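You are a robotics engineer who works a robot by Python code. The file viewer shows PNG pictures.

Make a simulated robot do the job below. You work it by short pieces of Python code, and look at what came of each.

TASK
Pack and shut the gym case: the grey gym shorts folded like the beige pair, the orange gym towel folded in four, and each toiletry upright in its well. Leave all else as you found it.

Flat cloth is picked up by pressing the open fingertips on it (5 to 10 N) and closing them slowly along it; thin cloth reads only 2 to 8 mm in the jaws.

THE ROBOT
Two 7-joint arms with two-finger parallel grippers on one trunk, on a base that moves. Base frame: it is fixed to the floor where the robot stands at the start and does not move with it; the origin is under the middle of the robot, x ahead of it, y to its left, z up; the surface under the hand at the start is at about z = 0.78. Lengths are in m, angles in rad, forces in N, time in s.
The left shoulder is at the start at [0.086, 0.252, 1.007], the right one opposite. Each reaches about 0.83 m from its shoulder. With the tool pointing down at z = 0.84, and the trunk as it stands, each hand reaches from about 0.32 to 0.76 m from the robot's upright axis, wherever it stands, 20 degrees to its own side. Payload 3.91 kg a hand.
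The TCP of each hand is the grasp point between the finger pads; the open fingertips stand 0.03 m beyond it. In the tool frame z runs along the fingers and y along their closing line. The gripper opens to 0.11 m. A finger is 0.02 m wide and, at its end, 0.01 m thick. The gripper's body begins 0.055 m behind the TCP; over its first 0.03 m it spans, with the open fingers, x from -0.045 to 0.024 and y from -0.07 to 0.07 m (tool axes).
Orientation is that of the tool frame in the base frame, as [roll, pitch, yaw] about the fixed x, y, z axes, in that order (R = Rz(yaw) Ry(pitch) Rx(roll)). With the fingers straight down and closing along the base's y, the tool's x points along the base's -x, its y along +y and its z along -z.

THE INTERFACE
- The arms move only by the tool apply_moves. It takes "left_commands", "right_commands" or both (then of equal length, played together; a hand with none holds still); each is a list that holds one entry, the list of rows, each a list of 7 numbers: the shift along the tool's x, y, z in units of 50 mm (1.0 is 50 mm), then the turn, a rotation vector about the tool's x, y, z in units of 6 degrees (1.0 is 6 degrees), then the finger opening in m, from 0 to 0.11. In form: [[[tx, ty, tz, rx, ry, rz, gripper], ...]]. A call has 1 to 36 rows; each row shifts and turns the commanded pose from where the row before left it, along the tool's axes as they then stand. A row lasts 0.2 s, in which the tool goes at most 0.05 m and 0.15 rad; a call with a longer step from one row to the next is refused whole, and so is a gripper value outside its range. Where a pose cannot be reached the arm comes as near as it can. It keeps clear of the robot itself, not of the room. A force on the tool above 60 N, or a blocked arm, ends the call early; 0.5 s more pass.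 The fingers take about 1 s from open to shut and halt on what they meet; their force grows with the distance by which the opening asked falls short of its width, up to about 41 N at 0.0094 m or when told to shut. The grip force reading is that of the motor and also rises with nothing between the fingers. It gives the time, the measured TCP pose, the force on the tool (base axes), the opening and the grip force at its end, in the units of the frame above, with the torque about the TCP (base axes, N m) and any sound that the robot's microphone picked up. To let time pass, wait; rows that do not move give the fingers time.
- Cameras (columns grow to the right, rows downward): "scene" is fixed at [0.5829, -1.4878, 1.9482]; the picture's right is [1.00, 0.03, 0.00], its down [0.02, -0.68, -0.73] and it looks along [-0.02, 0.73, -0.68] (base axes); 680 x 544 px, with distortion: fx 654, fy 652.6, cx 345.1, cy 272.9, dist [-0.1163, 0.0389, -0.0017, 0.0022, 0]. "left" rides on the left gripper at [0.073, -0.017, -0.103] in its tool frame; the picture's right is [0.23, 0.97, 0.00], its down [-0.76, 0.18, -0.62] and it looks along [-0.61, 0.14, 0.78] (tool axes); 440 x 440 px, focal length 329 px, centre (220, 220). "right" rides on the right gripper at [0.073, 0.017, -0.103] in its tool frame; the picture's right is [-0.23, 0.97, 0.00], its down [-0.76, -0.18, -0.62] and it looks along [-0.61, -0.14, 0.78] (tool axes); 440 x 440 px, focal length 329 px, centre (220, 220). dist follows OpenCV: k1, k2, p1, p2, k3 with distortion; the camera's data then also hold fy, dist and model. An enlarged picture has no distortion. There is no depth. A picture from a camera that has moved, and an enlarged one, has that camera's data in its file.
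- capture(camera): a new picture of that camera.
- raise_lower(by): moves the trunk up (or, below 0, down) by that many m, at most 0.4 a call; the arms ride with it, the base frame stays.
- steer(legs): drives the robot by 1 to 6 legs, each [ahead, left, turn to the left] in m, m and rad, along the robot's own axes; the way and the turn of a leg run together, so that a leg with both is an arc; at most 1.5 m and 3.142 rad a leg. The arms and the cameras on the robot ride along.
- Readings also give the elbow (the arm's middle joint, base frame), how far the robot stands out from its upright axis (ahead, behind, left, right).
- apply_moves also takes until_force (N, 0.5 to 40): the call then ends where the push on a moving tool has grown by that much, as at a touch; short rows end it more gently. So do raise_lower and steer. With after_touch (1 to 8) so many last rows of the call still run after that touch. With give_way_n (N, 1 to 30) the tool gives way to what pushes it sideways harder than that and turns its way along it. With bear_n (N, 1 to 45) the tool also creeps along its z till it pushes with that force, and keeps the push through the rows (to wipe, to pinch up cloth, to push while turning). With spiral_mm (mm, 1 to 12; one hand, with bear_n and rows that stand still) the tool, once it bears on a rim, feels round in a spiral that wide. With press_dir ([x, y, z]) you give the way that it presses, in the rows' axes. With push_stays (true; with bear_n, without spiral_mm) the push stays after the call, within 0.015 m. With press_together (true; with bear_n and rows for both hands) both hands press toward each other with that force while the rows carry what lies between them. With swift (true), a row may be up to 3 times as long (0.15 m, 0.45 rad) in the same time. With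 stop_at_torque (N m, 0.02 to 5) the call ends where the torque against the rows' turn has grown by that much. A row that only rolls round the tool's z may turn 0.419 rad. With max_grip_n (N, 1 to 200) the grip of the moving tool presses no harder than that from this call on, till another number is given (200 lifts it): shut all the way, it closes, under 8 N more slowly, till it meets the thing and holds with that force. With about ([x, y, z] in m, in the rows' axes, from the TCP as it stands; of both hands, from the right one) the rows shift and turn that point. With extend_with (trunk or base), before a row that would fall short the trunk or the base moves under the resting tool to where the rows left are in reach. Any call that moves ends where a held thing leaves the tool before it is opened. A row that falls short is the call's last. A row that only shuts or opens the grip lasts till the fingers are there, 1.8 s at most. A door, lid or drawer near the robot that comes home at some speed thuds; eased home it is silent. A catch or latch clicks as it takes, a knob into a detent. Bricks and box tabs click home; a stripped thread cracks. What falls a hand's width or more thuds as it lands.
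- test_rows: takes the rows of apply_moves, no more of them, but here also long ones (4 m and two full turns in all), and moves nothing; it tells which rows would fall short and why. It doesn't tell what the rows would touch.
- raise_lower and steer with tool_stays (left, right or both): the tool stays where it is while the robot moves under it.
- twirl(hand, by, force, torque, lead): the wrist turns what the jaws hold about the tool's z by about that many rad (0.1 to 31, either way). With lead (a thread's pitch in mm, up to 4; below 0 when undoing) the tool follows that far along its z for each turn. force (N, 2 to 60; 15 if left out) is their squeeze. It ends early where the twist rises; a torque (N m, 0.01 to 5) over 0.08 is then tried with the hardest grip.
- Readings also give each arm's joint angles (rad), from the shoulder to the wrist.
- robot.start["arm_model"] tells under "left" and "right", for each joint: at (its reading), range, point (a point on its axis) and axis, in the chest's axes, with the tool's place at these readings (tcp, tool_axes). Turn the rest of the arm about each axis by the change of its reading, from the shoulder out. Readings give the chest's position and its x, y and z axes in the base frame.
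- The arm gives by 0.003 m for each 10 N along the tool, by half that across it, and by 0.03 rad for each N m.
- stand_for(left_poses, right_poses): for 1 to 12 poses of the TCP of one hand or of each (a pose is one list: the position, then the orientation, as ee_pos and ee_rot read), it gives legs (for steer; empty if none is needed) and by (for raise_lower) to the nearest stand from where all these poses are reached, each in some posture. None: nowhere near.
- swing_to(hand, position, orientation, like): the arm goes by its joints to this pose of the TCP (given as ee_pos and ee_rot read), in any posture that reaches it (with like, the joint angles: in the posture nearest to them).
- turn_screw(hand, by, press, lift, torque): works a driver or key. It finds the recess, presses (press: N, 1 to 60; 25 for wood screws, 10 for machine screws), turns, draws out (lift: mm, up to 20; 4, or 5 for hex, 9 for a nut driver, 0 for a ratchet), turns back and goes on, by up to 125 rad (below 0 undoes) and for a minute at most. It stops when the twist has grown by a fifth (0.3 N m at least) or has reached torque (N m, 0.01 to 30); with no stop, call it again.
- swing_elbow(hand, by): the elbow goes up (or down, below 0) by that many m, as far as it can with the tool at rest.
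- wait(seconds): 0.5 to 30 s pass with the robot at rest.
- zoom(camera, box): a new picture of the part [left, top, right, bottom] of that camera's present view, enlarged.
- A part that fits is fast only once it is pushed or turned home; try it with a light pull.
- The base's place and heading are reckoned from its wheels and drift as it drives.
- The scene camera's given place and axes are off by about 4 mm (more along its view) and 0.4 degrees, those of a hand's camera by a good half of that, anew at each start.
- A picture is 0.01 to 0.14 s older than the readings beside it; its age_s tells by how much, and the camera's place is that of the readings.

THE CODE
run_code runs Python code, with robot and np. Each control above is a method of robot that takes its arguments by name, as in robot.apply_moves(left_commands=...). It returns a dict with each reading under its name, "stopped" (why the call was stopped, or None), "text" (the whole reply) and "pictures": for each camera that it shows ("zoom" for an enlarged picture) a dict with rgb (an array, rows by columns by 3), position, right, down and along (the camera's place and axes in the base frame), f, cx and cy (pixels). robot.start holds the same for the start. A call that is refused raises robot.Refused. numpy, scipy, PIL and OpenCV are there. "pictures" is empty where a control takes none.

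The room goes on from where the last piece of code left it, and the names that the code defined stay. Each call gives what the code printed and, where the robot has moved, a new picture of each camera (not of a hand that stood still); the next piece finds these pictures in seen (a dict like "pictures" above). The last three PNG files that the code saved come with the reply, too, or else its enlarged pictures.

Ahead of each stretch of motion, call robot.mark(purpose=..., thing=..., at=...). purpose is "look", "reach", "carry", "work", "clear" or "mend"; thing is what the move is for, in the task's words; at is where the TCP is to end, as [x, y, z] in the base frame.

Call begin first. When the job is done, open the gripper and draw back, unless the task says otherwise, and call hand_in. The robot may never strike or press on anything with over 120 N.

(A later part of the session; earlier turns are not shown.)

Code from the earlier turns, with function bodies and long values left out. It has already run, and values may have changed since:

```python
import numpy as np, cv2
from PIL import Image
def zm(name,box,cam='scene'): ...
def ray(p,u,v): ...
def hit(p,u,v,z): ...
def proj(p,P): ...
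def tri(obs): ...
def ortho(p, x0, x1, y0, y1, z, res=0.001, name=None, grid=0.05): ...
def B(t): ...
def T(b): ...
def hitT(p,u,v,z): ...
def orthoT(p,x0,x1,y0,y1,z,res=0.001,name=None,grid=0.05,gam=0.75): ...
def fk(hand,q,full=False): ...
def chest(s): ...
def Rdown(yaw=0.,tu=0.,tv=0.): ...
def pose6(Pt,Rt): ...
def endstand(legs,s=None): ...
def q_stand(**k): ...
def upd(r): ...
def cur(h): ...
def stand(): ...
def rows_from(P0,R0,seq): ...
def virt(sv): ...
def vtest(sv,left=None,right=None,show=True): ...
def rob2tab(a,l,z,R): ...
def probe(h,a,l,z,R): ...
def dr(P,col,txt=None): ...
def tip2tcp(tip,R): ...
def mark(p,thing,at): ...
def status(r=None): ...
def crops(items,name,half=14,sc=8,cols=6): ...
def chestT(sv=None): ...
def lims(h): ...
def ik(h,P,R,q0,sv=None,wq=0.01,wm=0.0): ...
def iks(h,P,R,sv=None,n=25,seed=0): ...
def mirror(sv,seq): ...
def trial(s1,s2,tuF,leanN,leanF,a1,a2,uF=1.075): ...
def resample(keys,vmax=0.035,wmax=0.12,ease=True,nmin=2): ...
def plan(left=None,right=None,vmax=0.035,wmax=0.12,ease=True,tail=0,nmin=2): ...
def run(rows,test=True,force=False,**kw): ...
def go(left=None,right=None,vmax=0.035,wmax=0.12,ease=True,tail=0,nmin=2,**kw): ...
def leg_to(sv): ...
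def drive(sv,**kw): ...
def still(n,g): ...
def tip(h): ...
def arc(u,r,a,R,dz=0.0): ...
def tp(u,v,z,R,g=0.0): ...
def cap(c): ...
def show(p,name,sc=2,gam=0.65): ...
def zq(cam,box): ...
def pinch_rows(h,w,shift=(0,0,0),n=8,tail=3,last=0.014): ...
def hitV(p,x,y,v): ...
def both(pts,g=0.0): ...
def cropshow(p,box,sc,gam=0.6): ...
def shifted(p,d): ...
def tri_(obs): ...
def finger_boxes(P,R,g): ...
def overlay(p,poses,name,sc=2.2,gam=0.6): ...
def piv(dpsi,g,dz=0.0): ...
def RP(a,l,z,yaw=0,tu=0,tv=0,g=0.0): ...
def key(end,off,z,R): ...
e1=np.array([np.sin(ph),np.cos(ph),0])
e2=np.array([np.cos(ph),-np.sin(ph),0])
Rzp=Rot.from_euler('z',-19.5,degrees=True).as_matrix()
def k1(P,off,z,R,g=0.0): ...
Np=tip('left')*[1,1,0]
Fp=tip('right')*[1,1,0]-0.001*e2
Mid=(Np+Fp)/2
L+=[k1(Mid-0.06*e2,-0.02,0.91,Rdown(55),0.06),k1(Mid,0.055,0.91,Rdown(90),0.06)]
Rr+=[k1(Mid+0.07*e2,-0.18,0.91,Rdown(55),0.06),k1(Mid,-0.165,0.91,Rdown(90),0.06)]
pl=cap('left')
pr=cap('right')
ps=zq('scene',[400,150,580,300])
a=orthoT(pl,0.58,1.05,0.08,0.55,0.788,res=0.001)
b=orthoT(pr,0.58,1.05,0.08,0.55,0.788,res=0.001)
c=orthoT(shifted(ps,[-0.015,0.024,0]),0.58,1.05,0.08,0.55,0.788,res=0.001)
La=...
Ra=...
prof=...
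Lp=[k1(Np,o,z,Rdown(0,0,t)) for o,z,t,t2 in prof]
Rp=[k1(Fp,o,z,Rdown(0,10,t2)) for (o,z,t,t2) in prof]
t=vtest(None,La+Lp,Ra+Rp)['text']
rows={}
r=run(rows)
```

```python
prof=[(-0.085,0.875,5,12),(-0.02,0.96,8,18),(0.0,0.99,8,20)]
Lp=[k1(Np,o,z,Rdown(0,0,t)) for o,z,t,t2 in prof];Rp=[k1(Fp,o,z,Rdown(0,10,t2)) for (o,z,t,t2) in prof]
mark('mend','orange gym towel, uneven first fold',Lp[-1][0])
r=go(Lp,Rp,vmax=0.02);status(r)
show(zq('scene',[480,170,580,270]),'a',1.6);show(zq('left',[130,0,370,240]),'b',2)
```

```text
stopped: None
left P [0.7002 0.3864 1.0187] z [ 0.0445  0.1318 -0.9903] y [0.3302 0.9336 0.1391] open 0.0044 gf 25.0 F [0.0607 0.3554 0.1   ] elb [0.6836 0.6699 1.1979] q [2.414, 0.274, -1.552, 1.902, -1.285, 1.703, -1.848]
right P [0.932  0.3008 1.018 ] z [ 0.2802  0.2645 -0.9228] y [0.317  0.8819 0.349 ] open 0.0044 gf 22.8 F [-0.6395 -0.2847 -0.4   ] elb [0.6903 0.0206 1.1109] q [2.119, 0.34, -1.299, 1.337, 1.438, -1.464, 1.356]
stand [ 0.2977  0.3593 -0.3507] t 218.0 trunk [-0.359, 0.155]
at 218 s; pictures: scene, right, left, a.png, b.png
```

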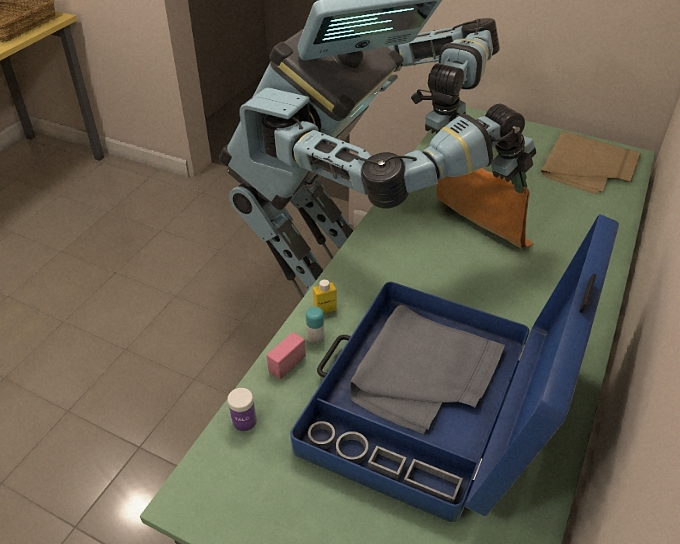

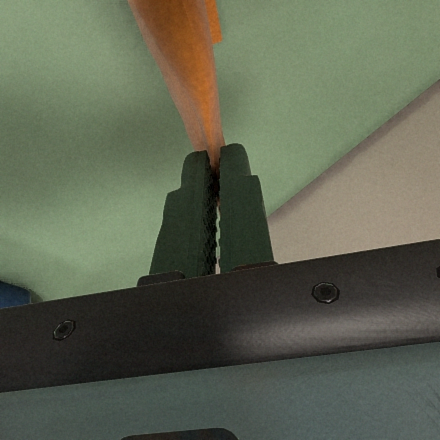

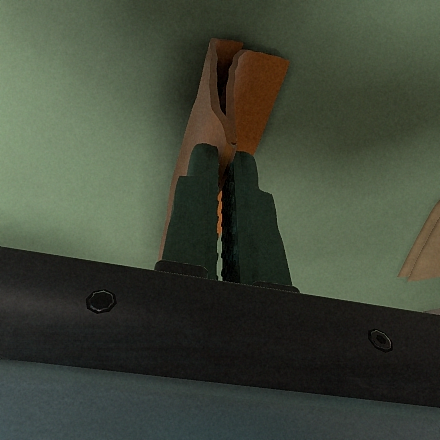

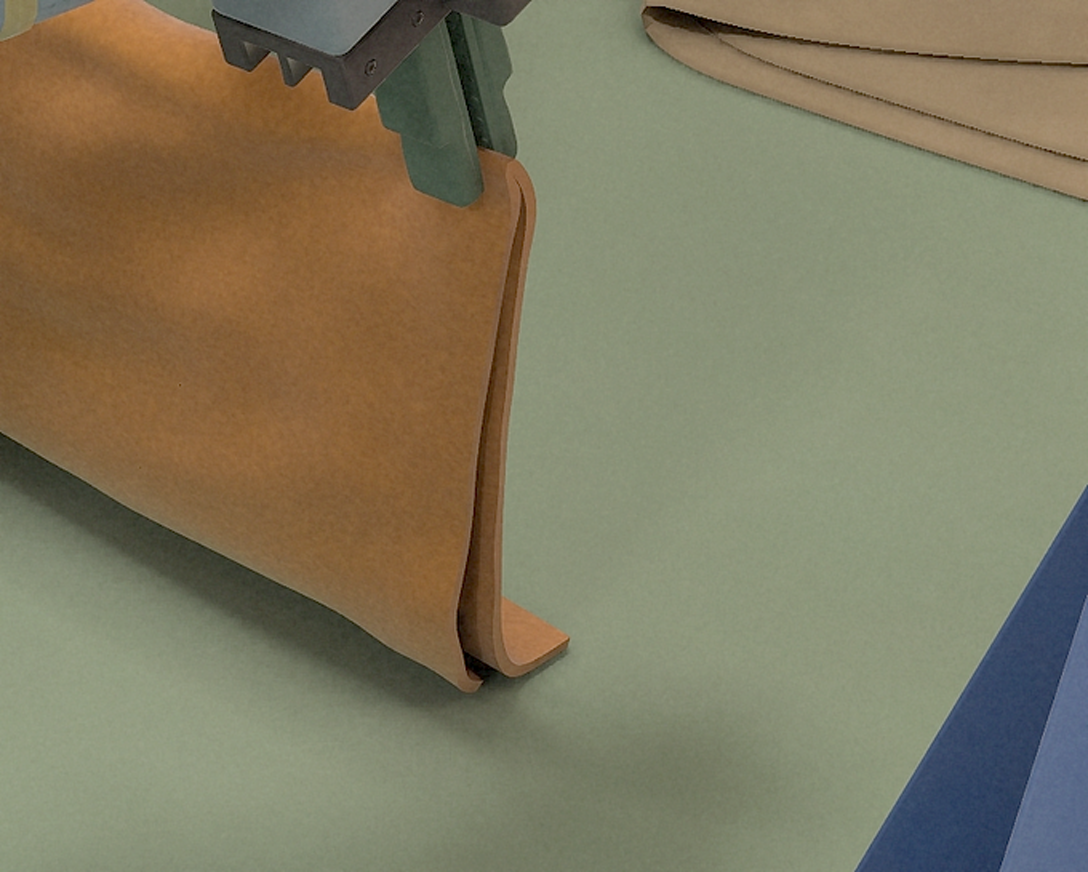

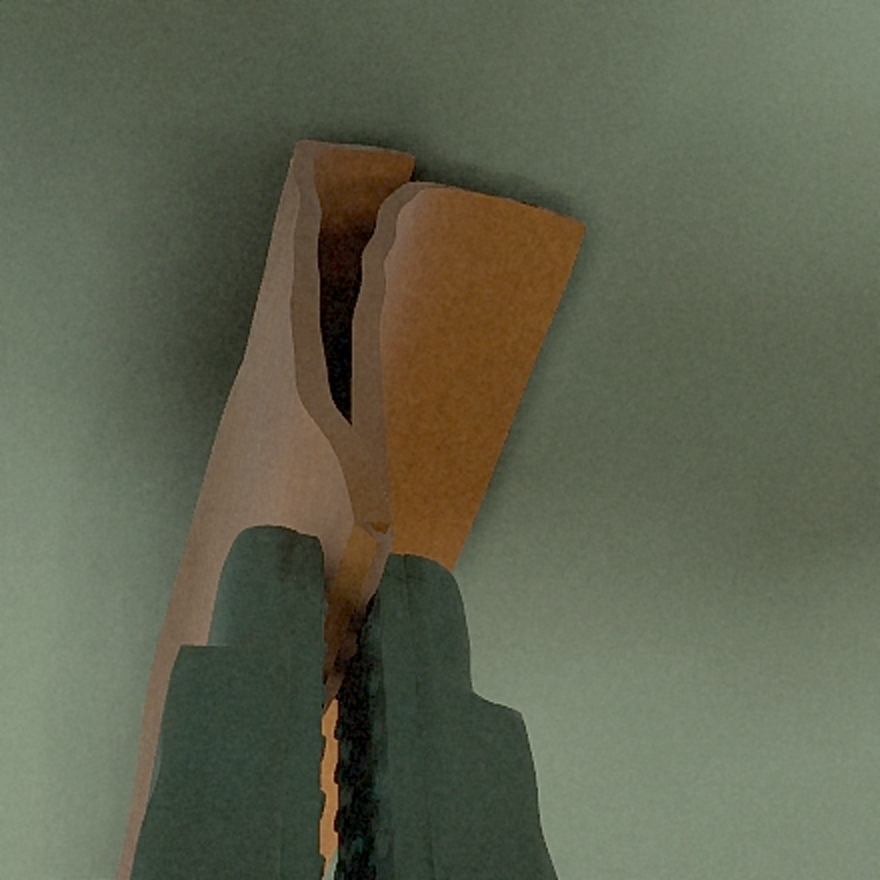

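```python
status()
def mk(prof,sh=0.0):
    return ([k1(Np+sh*e2,o,z,Rdown(0,0,t)) for o,z,t,t2,tu in prof],[k1(Fp+sh*e2,o,z,Rdown(0,tu,t2)) for o,z,t,t2,tu in prof])
profA=[(-0.06,1.03,0,12,12),(-0.135,1.05,-12,0,14)]
profB=[(-0.125,1.032,-14,-4,15),(-0.085,1.008,-16,-6,17),(-0.03,0.96,-20,-6,20),(0.04,0.885,-24,-3,22),(0.10,0.804,-28,0,22)]
for sh in (0.0,-0.02):
    La,Ra=mk(profA,sh);Lb,Rb=mk(profB,sh);print(sh,end=' ');vtest(None,La+Lb,Ra+Rb)
```

```text
left P [0.7002 0.3864 1.0187] z [ 0.0445  0.1318 -0.9903] y [0.3302 0.9336 0.1391] open 0.0044 gf 25.0 F [0.0607 0.3554 0.1   ] elb [0.6836 0.6699 1.1979] q [2.414, 0.274, -1.552, 1.902, -1.285, 1.703, -1.848]
right P [0.932  0.3008 1.018 ] z [ 0.2802  0.2645 -0.9228] y [0.317  0.8819 0.349 ] open 0.0044 gf 22.8 F [-0.6395 -0.2847 -0.4   ] elb [0.6903 0.0206 1.1109] q [2.119, 0.34, -1.299, 1.337, 1.438, -1.464, 1.356]
stand [ 0.2977  0.3593 -0.3507] t 218.0 trunk [-0.359, 0.155]
0.0 None every row is in reach
-0.02 None every row is in reach
at 218 s; pictures: scene
```

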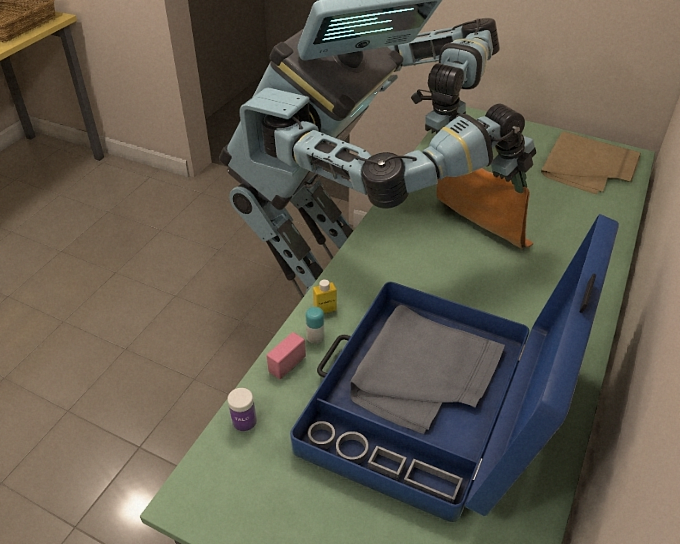

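```python
La,Ra=mk(profA);Lb,Rb=mk(profB)
mark('mend','orange gym towel, re-lay the first fold',Lb[-1][0])
r=go(La,Ra,vmax=0.022)
r=go(Lb[:2],Rb[:2],vmax=0.014);status(r)
show(zq('scene',[450,190,560,300]),'a',1.6);show(zq('left',[100,0,340,240]),'b',2)
```

```text
stopped: None
left P [0.6759 0.3184 1.0367] z [-0.0947 -0.2572 -0.9617] y [ 0.3254  0.905  -0.274 ] open 0.0044 gf 24.4 F [ 0.112  -0.4974 -1.4   ] elb [0.6925 0.6719 1.1659] q [2.293, 0.279, -1.4, 1.897, -1.243, 1.45, -1.826]
right P [0.9048 0.2353 1.0375] z [ 0.2435 -0.1966 -0.9498] y [ 0.3336  0.9365 -0.1084] open 0.0044 gf 22.7 F [ 0.132  -0.0507  0.1   ] elb [0.6856 0.024  1.1599] q [2.285, 0.335, -1.489, 1.381, 1.401, -1.789, 1.325]
stand [ 0.2977  0.3593 -0.3507] t 223.3 trunk [-0.359, 0.155]
at 224 s; pictures: scene, right, left, a.png, b.png
```

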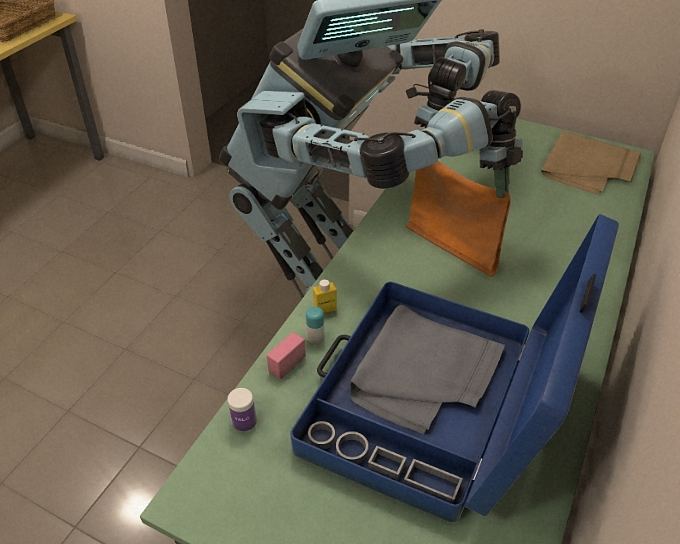

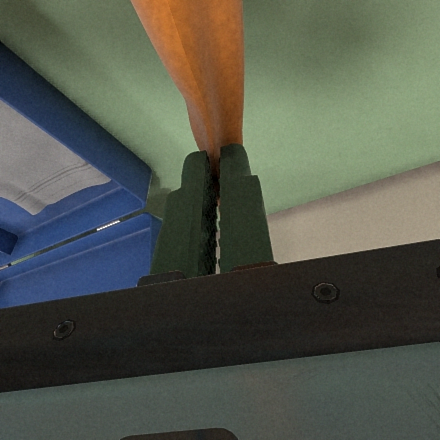

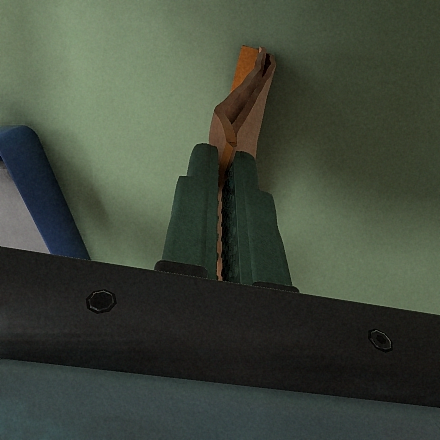

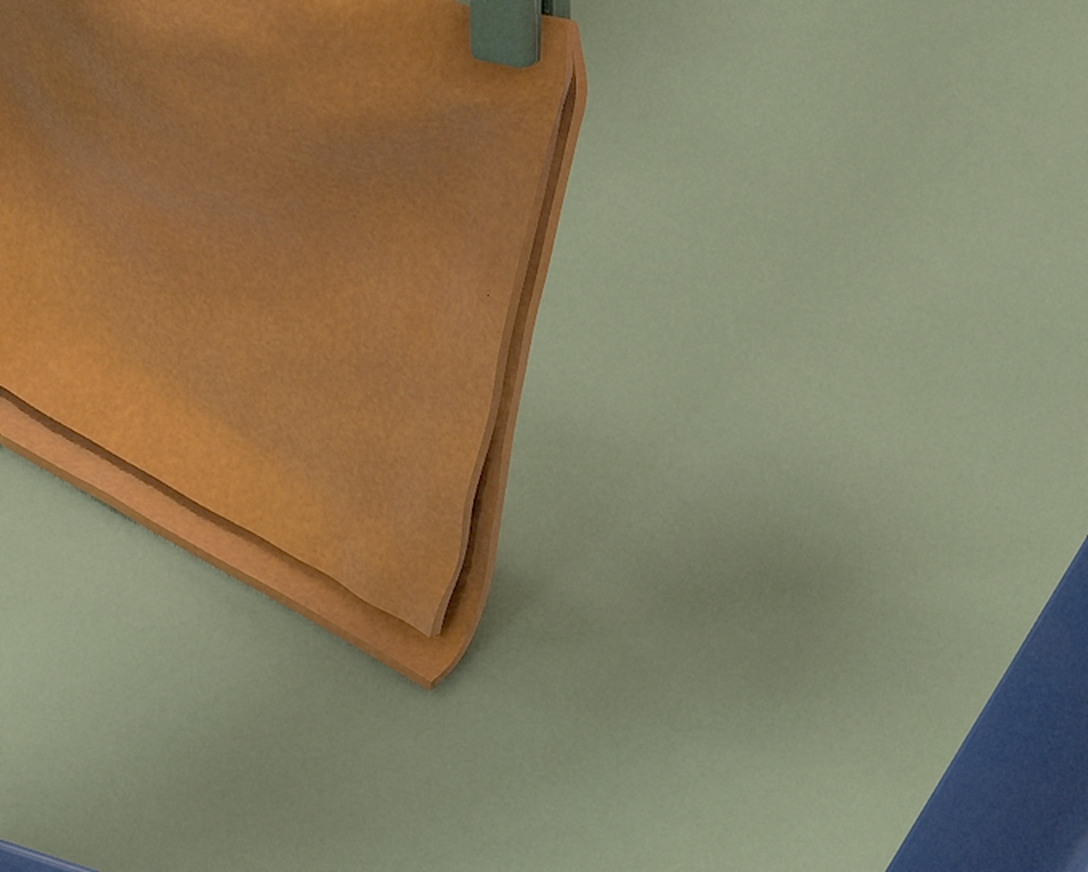

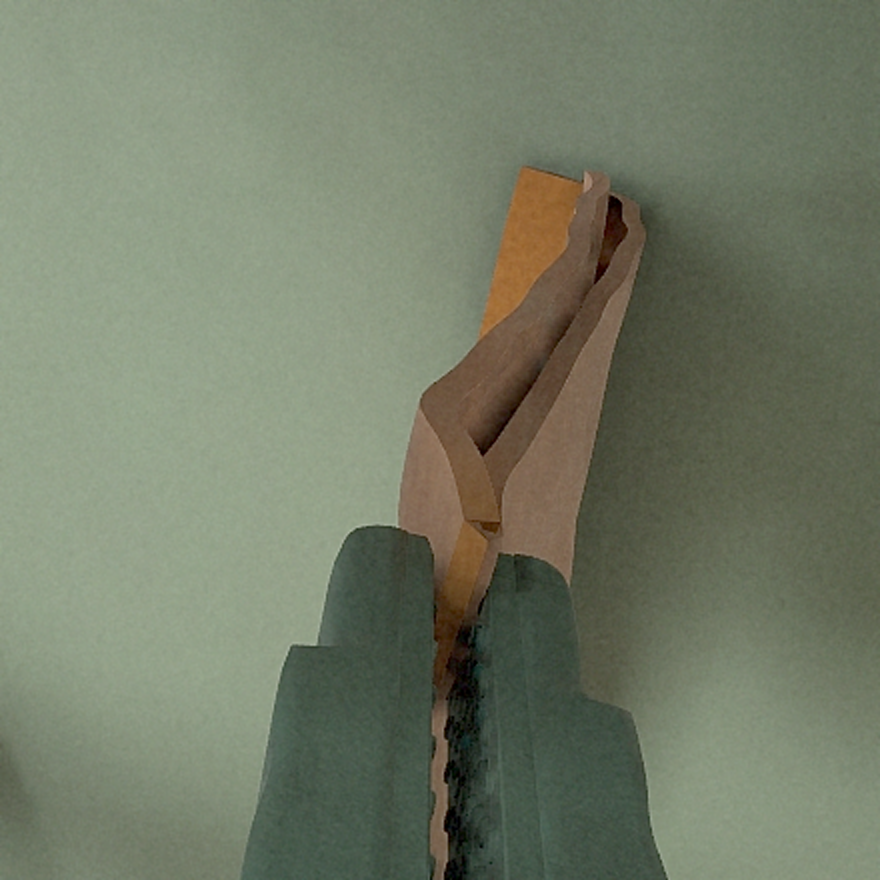

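```python
Lb,Rb=mk([(-0.035,0.965,-20,-6,20),(0.04,0.887,-24,-3,22),(0.108,0.804,-30,0,22)])
r=go(Lb,Rb,vmax=0.018);status(r)
show(zq('scene',[400,160,570,300]),'a',1.6);show(zq('left',[60,0,400,340]),'b',2)
```

```text
stopped: None
left P [0.7439 0.5062 0.8291] z [-0.1605 -0.4717 -0.867 ] y [ 0.2888  0.8175 -0.4983] open 0.0044 gf 24.6 F [-0.1314 -0.9342 -1.2   ] elb [0.5984 0.8465 1.0291] q [1.808, 0.881, -1.513, 1.925, -1.381, 1.15, -2.536]
right P [0.9652 0.4139 0.831 ] z [ 0.353  -0.1254 -0.9272] y [ 0.3269  0.945  -0.0033] open 0.0044 gf 22.2 F [-0.3754 -0.3861  0.7   ] elb [0.6762 0.2266 1.047 ] q [1.95, -0.283, -1.62, 0.574, 1.131, -1.321, 1.262]
stand [ 0.2977  0.3593 -0.3507] t 228.2 trunk [-0.359, 0.155]
at 228 s; pictures: scene, right, left, a.png, b.png
```

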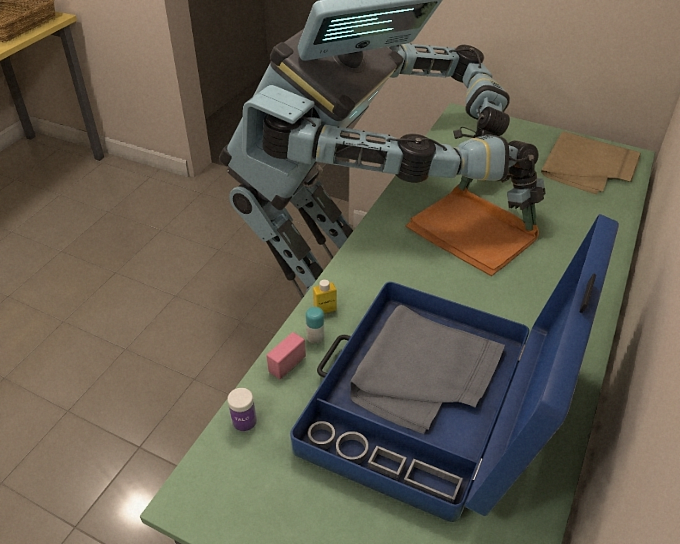

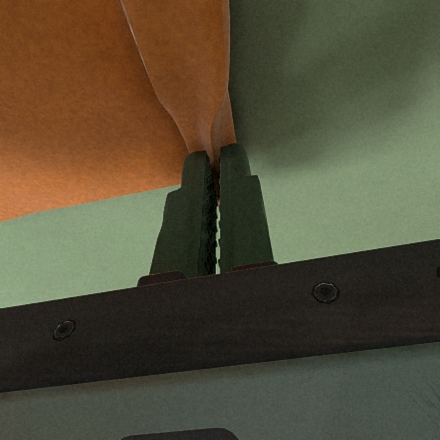

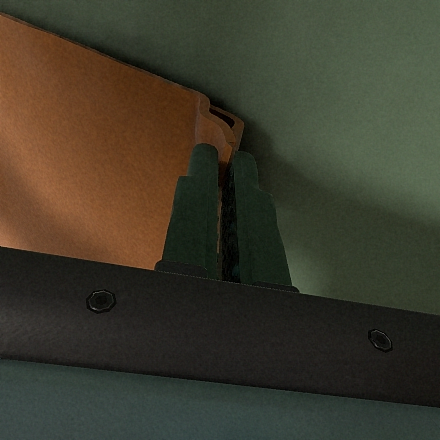

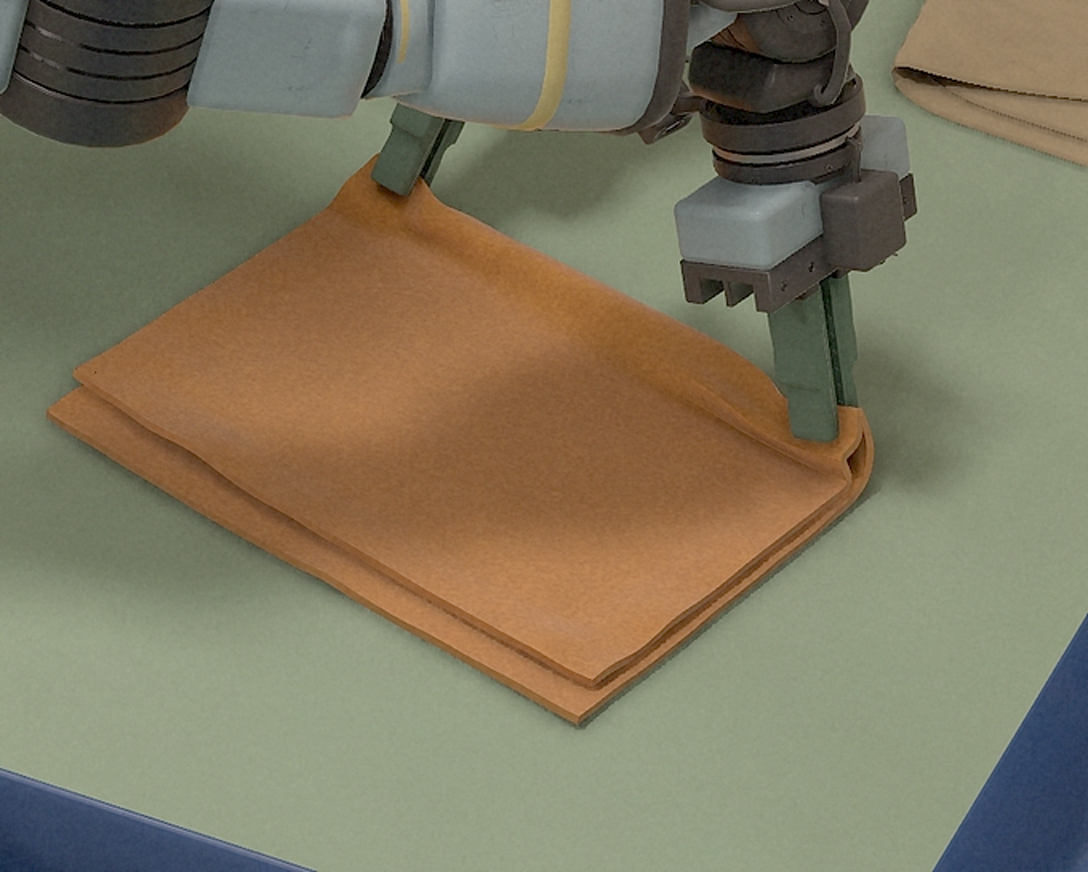

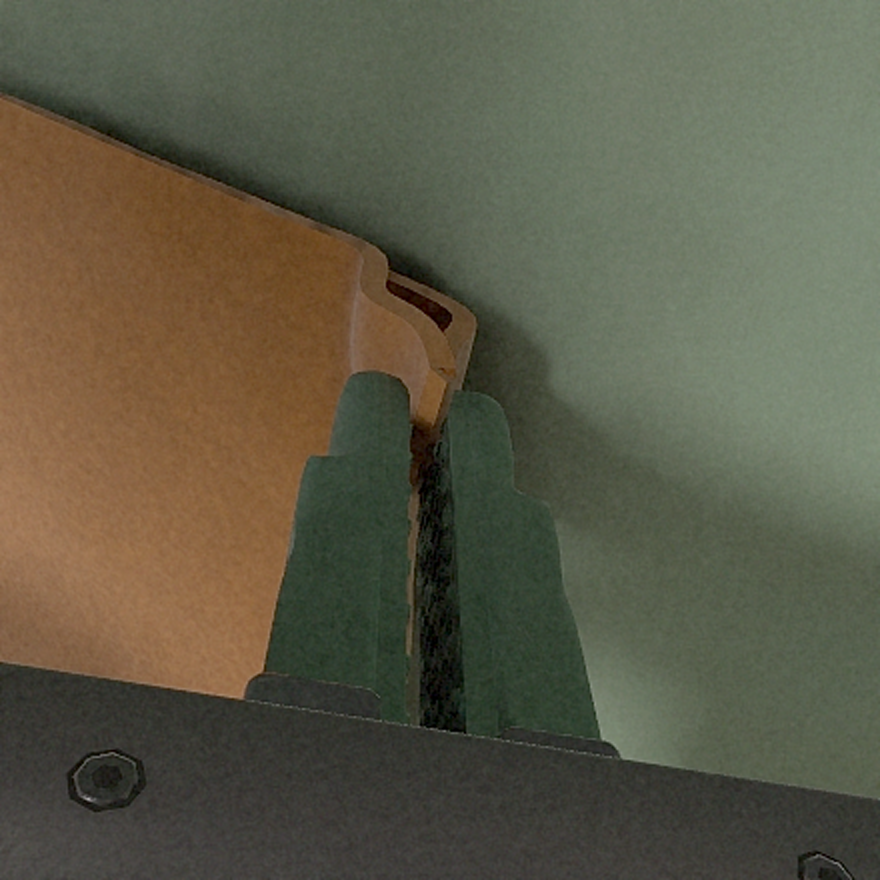

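```python
status()
for o,tu,t2 in [(0.132,22,0),(0.128,24,3),(0.125,26,6)]:
    Lb,Rb=mk([(o,0.799,-36,t2,tu)])
    t=vtest(None,Lb,Rb)['text']
    if 'short' not in t:
        r=go(Lb,Rb,vmax=0.012);status(r);break
show(zq('scene',[400,160,570,300]),'a',1.6)
```

```text
left P [0.7439 0.5062 0.8291] z [-0.1605 -0.4717 -0.867 ] y [ 0.2888  0.8175 -0.4983] open 0.0044 gf 24.6 F [-0.1314 -0.9342 -1.2   ] elb [0.5984 0.8465 1.0291] q [1.808, 0.881, -1.513, 1.925, -1.381, 1.15, -2.536]
right P [0.9652 0.4139 0.831 ] z [ 0.353  -0.1254 -0.9272] y [ 0.3269  0.945  -0.0033] open 0.0044 gf 22.2 F [-0.3754 -0.3861  0.7   ] elb [0.6762 0.2266 1.047 ] q [1.95, -0.283, -1.62, 0.574, 1.131, -1.321, 1.262]
stand [ 0.2977  0.3593 -0.3507] t 228.2 trunk [-0.359, 0.155]
None right hand would fall short: row 1 (row 1: the arm would meet the robot's body; short by 0.026 m and 0.0 rad; no clear posture reaches the last pose from here; it does with the base 0.1 m ahead and 0.0 to the left; it does with the tool turned by [0.349, -0.332, 0.192] rad about the base axes; with extend_with the robot looks for a place from which the rows are in reach)
None right hand would fall short: row 1 (row 1: the arm would meet the robot's body; short by 0.021 m and 0.07 rad; the last pose is in reach with the trunk moved by -0.05 m; with extend_with the robot looks for a place from which the rows are in reach)
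None every row is in reach
stopped: None
left P [0.7498 0.5247 0.8231] z [-0.1962 -0.5569 -0.8071] y [ 0.2682  0.7612 -0.5904] open 0.0044 gf 25.0 F [-0.0094 -1.2083 -1.4   ] elb [0.5833 0.8582 1.0201] q [1.744, 0.93, -1.471, 1.854, -1.255, 1.134, -2.707]
right P [0.9695 0.4293 0.826 ] z [ 0.4409 -0.0586 -0.8956] y [0.3374 0.9355 0.1049] open 0.0044 gf 22.2 F [-0.6595 -0.7315  0.3   ] elb [0.6808 0.2143 1.0411] q [1.932, -0.244, -1.632, 0.681, 1.059, -1.227, 1.401]
stand [ 0.2977  0.3593 -0.3507] t 229.4 trunk [-0.359, 0.155]
at 229 s; pictures: scene, right, left, a.png
```

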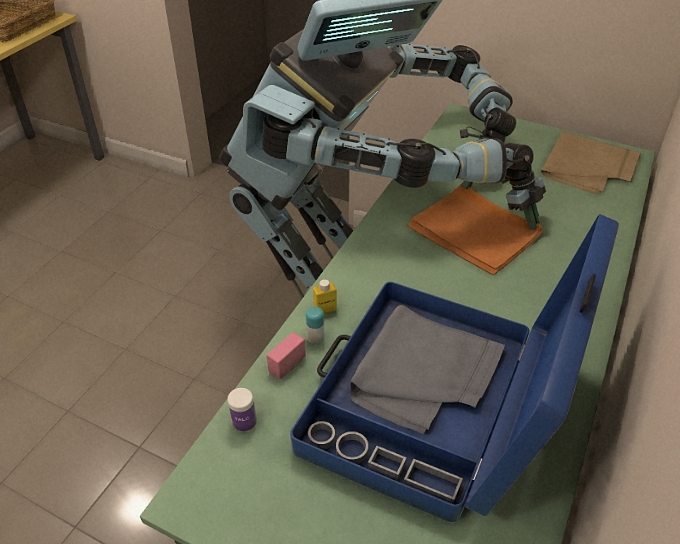

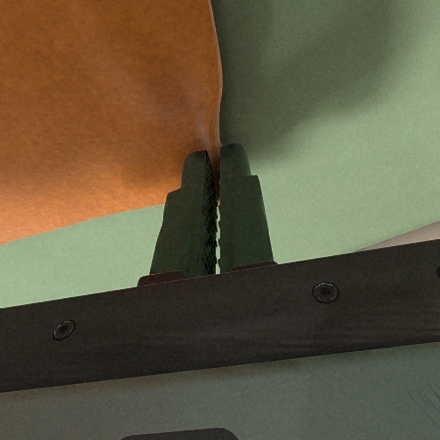

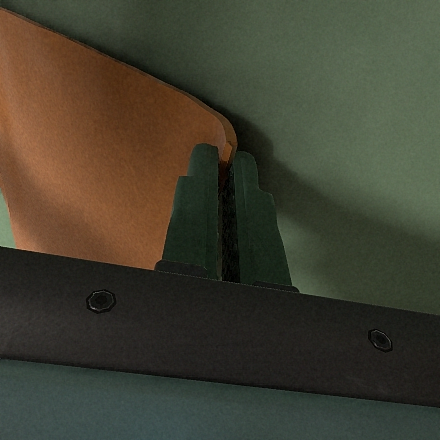

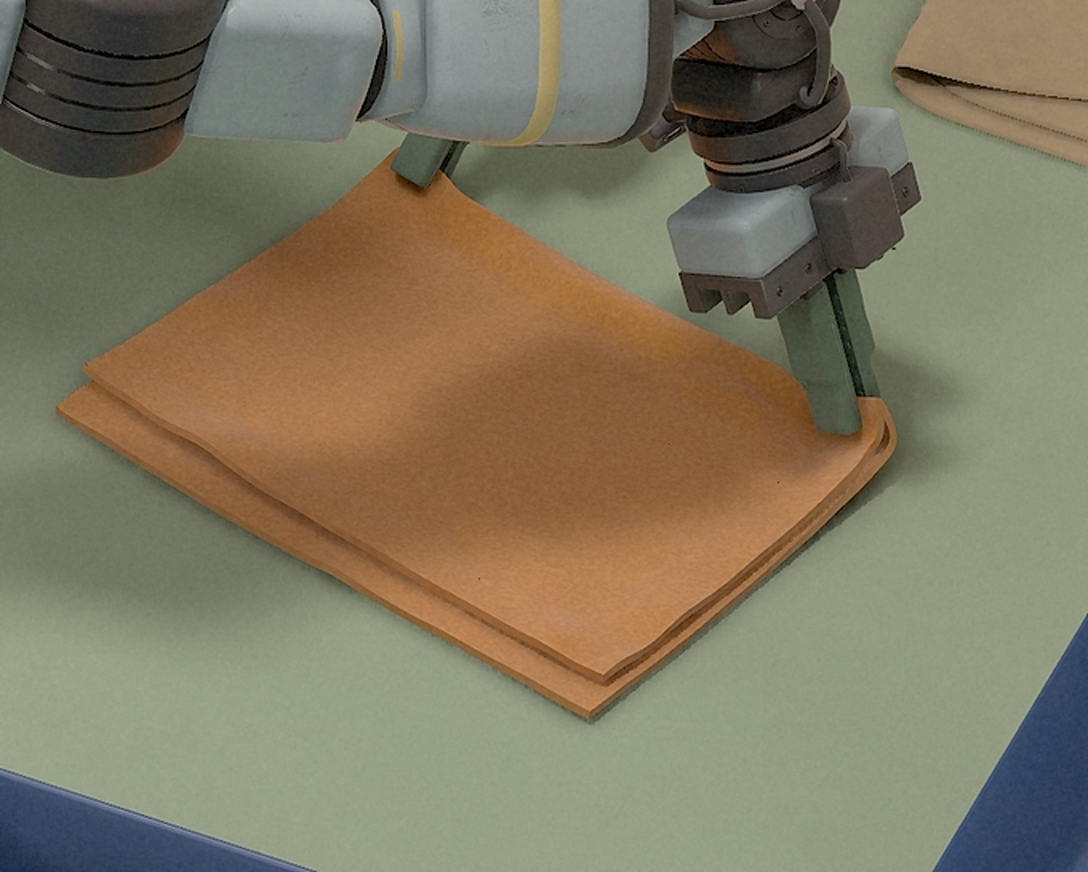

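```python
Mid=(Np+Fp)/2
L=[k1(Np,0.130,0.808,Rdown(0,0,-34),0.035),k1(Np,0.14,0.85,Rdown(10,0,-20),0.05)]
Rr=[k1(Fp,0.124,0.808,Rdown(0,26,6),0.035),k1(Fp-0.015*e2,0.11,0.855,Rdown(5,24,8),0.05)]
L+=[k1(Mid-0.06*e2,0.125,0.90,Rdown(55,0,-5),0.06),k1(Mid,0.10,0.91,Rdown(90),0.06)]
Rr+=[k1(Mid+0.07*e2,-0.03,0.91,Rdown(50,10,4),0.06),k1(Mid,-0.115,0.91,Rdown(90),0.06)]
rows=plan(L,Rr,vmax=0.03,wmax=0.14)
for h in rows:
    for x in rows[h]: x[6]=max(x[6],0.035)
    rows[h]=still(1,0.035)+rows[h]
mark('reach','orange gym towel, second fold line',L[-1][0])
r=run(rows);status(r)
pl=cap('left');pr=cap('right');ps=zq('scene',[400,150,580,300]);show(ps,'a',1.6)
a=orthoT(pl,0.60,1.07,0.12,0.59,0.788,res=0.001);b=orthoT(pr,0.60,1.07,0.12,0.59,0.788,res=0.001);c=orthoT(shifted(ps,[-0.015,0.024,0]),0.60,1.07,0.12,0.59,0.788,res=0.001)
Image.fromarray(np.hstack([a,b,c])).save('o.png')
```

```text
stopped: None
left P [0.8549 0.4433 0.9398] z [-0.0002  0.0043 -1.    ] y [-0.9416  0.3366  0.0016] open 0.0603 gf 0.1 F [0.0914 0.0407 0.4   ] elb [0.6904 0.7034 1.1281] q [2.201, 0.379, -1.621, 1.482, -1.473, 1.571, -0.808]
right P [0.7832 0.2411 0.9389] z [ 0.0004 -0.0001 -1.    ] y [-0.9433  0.3319 -0.0004] open 0.0596 gf 0.0 F [-0.0813  0.1827  0.1   ] elb [ 0.6665 -0.0437  1.1101] q [2.14, 0.552, -1.527, 1.834, 1.625, -1.625, 0.049]
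stand [ 0.2977  0.3593 -0.3507] t 233.9 trunk [-0.359, 0.155]
at 234 s; pictures: scene, right, left, a.png, o.png
```

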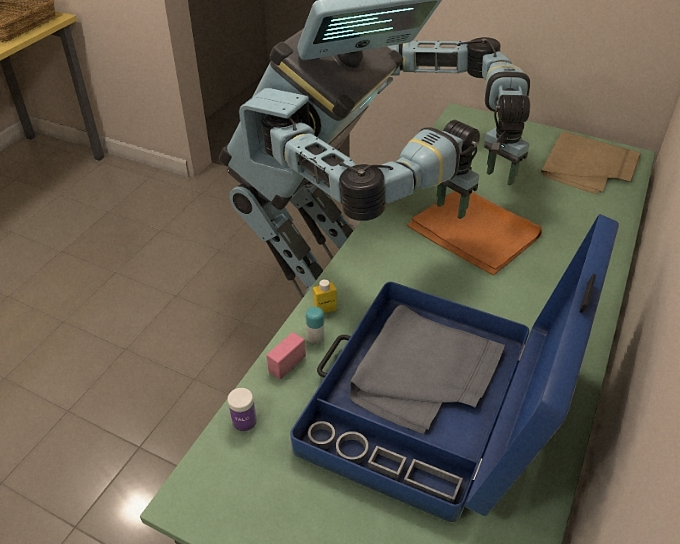

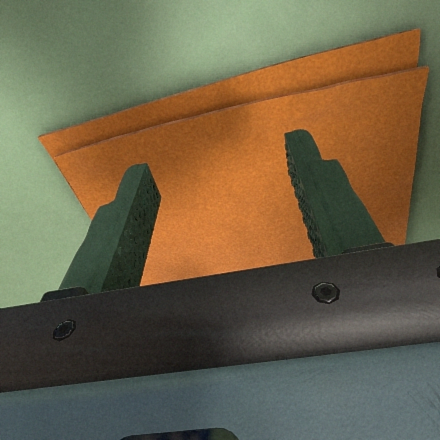

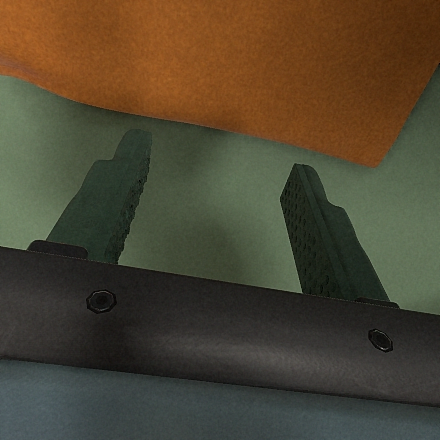

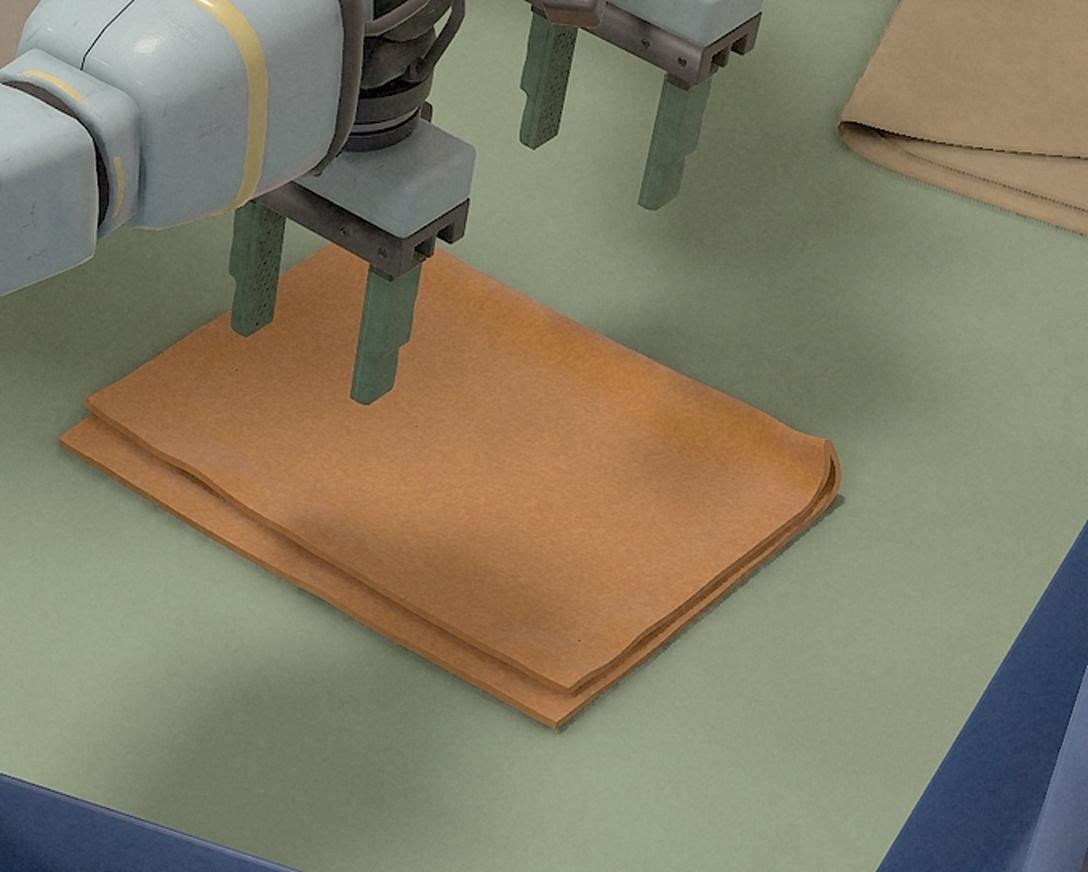

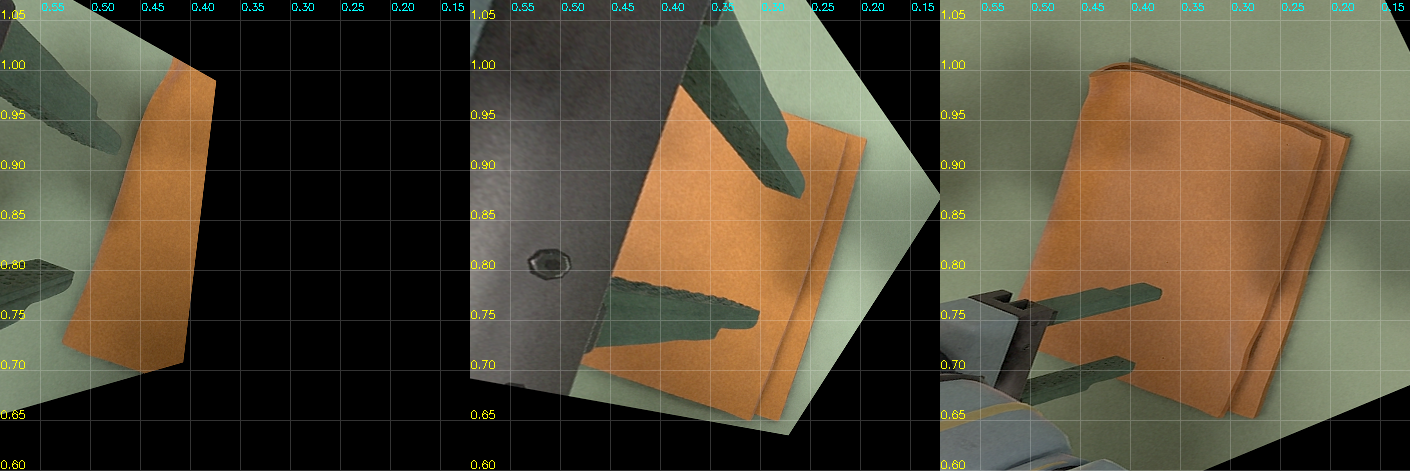

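```python
import inspect
print(tip('left'),tip('right'),stand())
sc=cap('scene'); l=cap('left'); r=cap('right')
show(sc,'a.png',2); show(l,'b.png',2); show(r,'c.png',2)
```

```text
[0.8549 0.4434 0.9098] [0.7832 0.2411 0.9089] [ 0.2977  0.3593 -0.3507]
at 234 s; pictures: a.png.png, b.png.png, c.png.png
```

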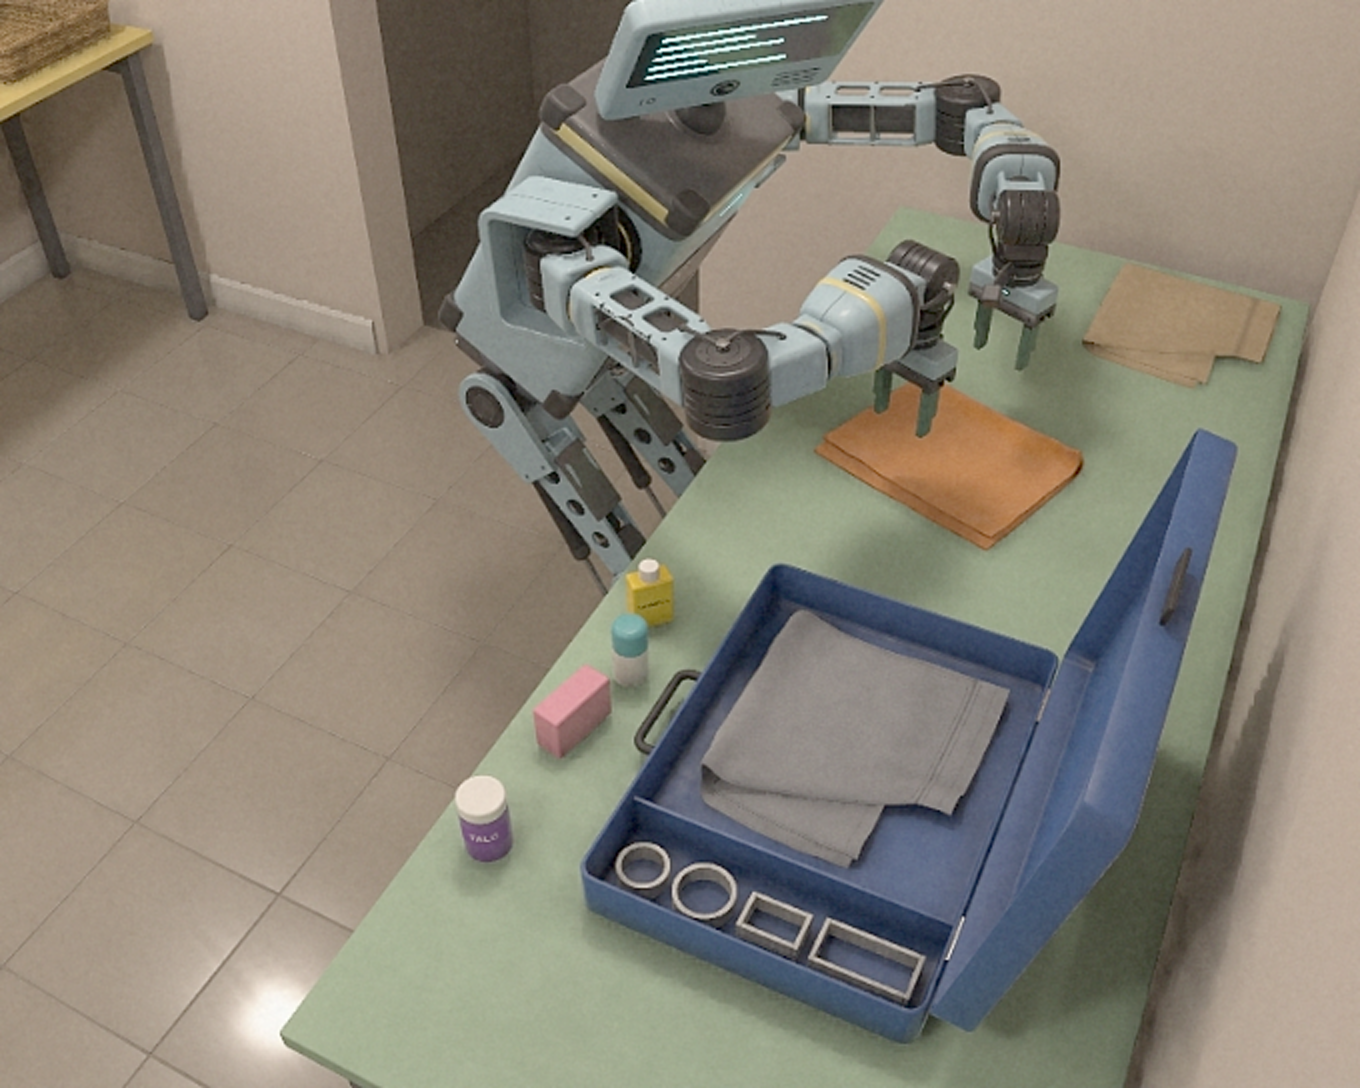

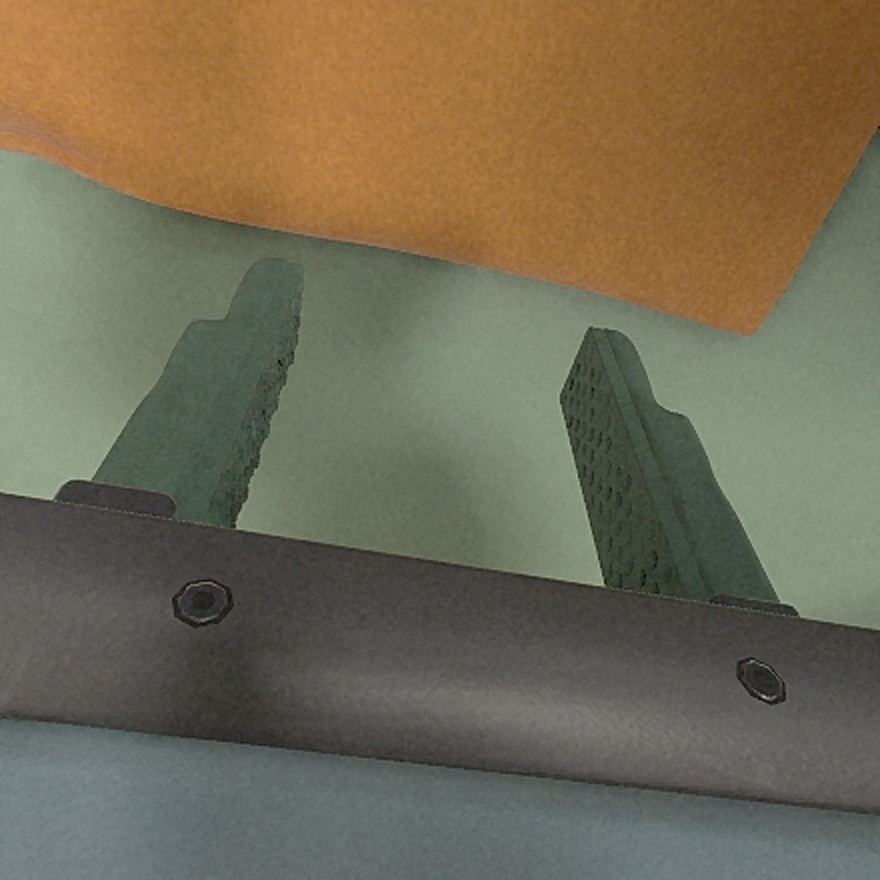

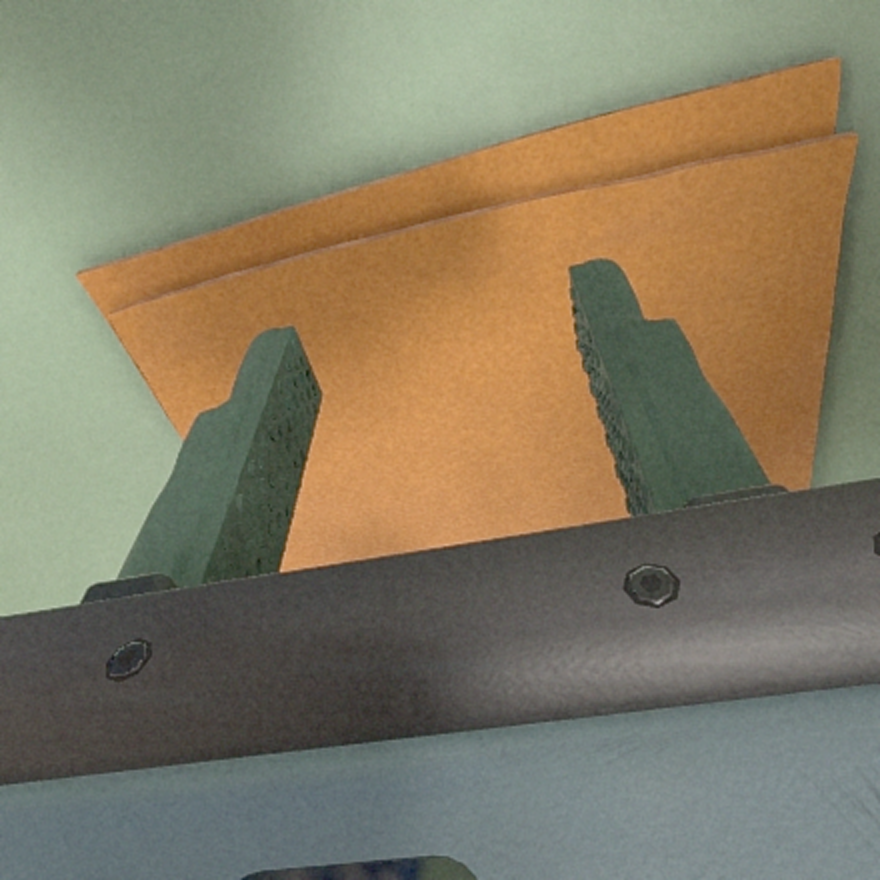

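```python
for nm,(x,y),z in [('low far',(78,272),0.784),('top far',(110,314),0.789),('low near',(840,58),0.784),('top near',(857,134),0.789),('top mid',(470,212),0.789),('near edge',(812,485),0.787),('far edge',(183,440),0.787)]:
    print(nm,hitT(r,x/2,y/2,z))
for nm,(x,y),z in [('fold near',(752,334),0.788),('fold mid',(440,262),0.790),('fold',(150,203),0.792),('fold',(10,150),0.792),('near edge',(878,130),0.787)]:
    print(nm,hitT(l,x/2,y/2,z))
zs=zq('scene',[395,170,555,290]); 
orthoT(zs,0.6,1.08,0.12,0.6,0.788,0.0006,'o1')
print(e1,e2,Rzp, cur('left'),cur('right'))
```

```text
low far [0.9327 0.1942 0.784 ]
top far [0.9333 0.2138 0.789 ]
low near [0.6479 0.2843 0.784 ]
top near [0.6499 0.3105 0.789 ]
top mid [0.7813 0.2595 0.789 ]
near edge [0.7048 0.4801 0.787 ]
far edge [0.9601 0.2803 0.787 ]
fold near [0.727  0.5285 0.788 ]
fold mid [0.8589 0.4785 0.79  ]
fold [0.965  0.4415 0.792 ]
fold [1.0076 0.4174 0.792 ]
near edge [0.6962 0.4485 0.787 ]
[0.3338 0.9426 0.    ] [ 0.9426 -0.3338  0.    ] [[ 0.9426  0.3338  0.    ]
 [-0.3338  0.9426 -0.    ]
 [-0.      0.      1.    ]] (array([0.8549, 0.4433, 0.9398]), array([[-0.3366, -0.9416, -0.0002],
       [-0.9416,  0.3366,  0.0043],
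       [-0.004 ,  0.0016, -1.    ]])) (array([0.7832, 0.2411, 0.9389]), array([[-0.3319, -0.9433,  0.0004],
       [-0.9433,  0.3319, -0.0001],
       [ 0.    , -0.0004, -1.    ]]))
at 234 s; pictures: o1.png
```

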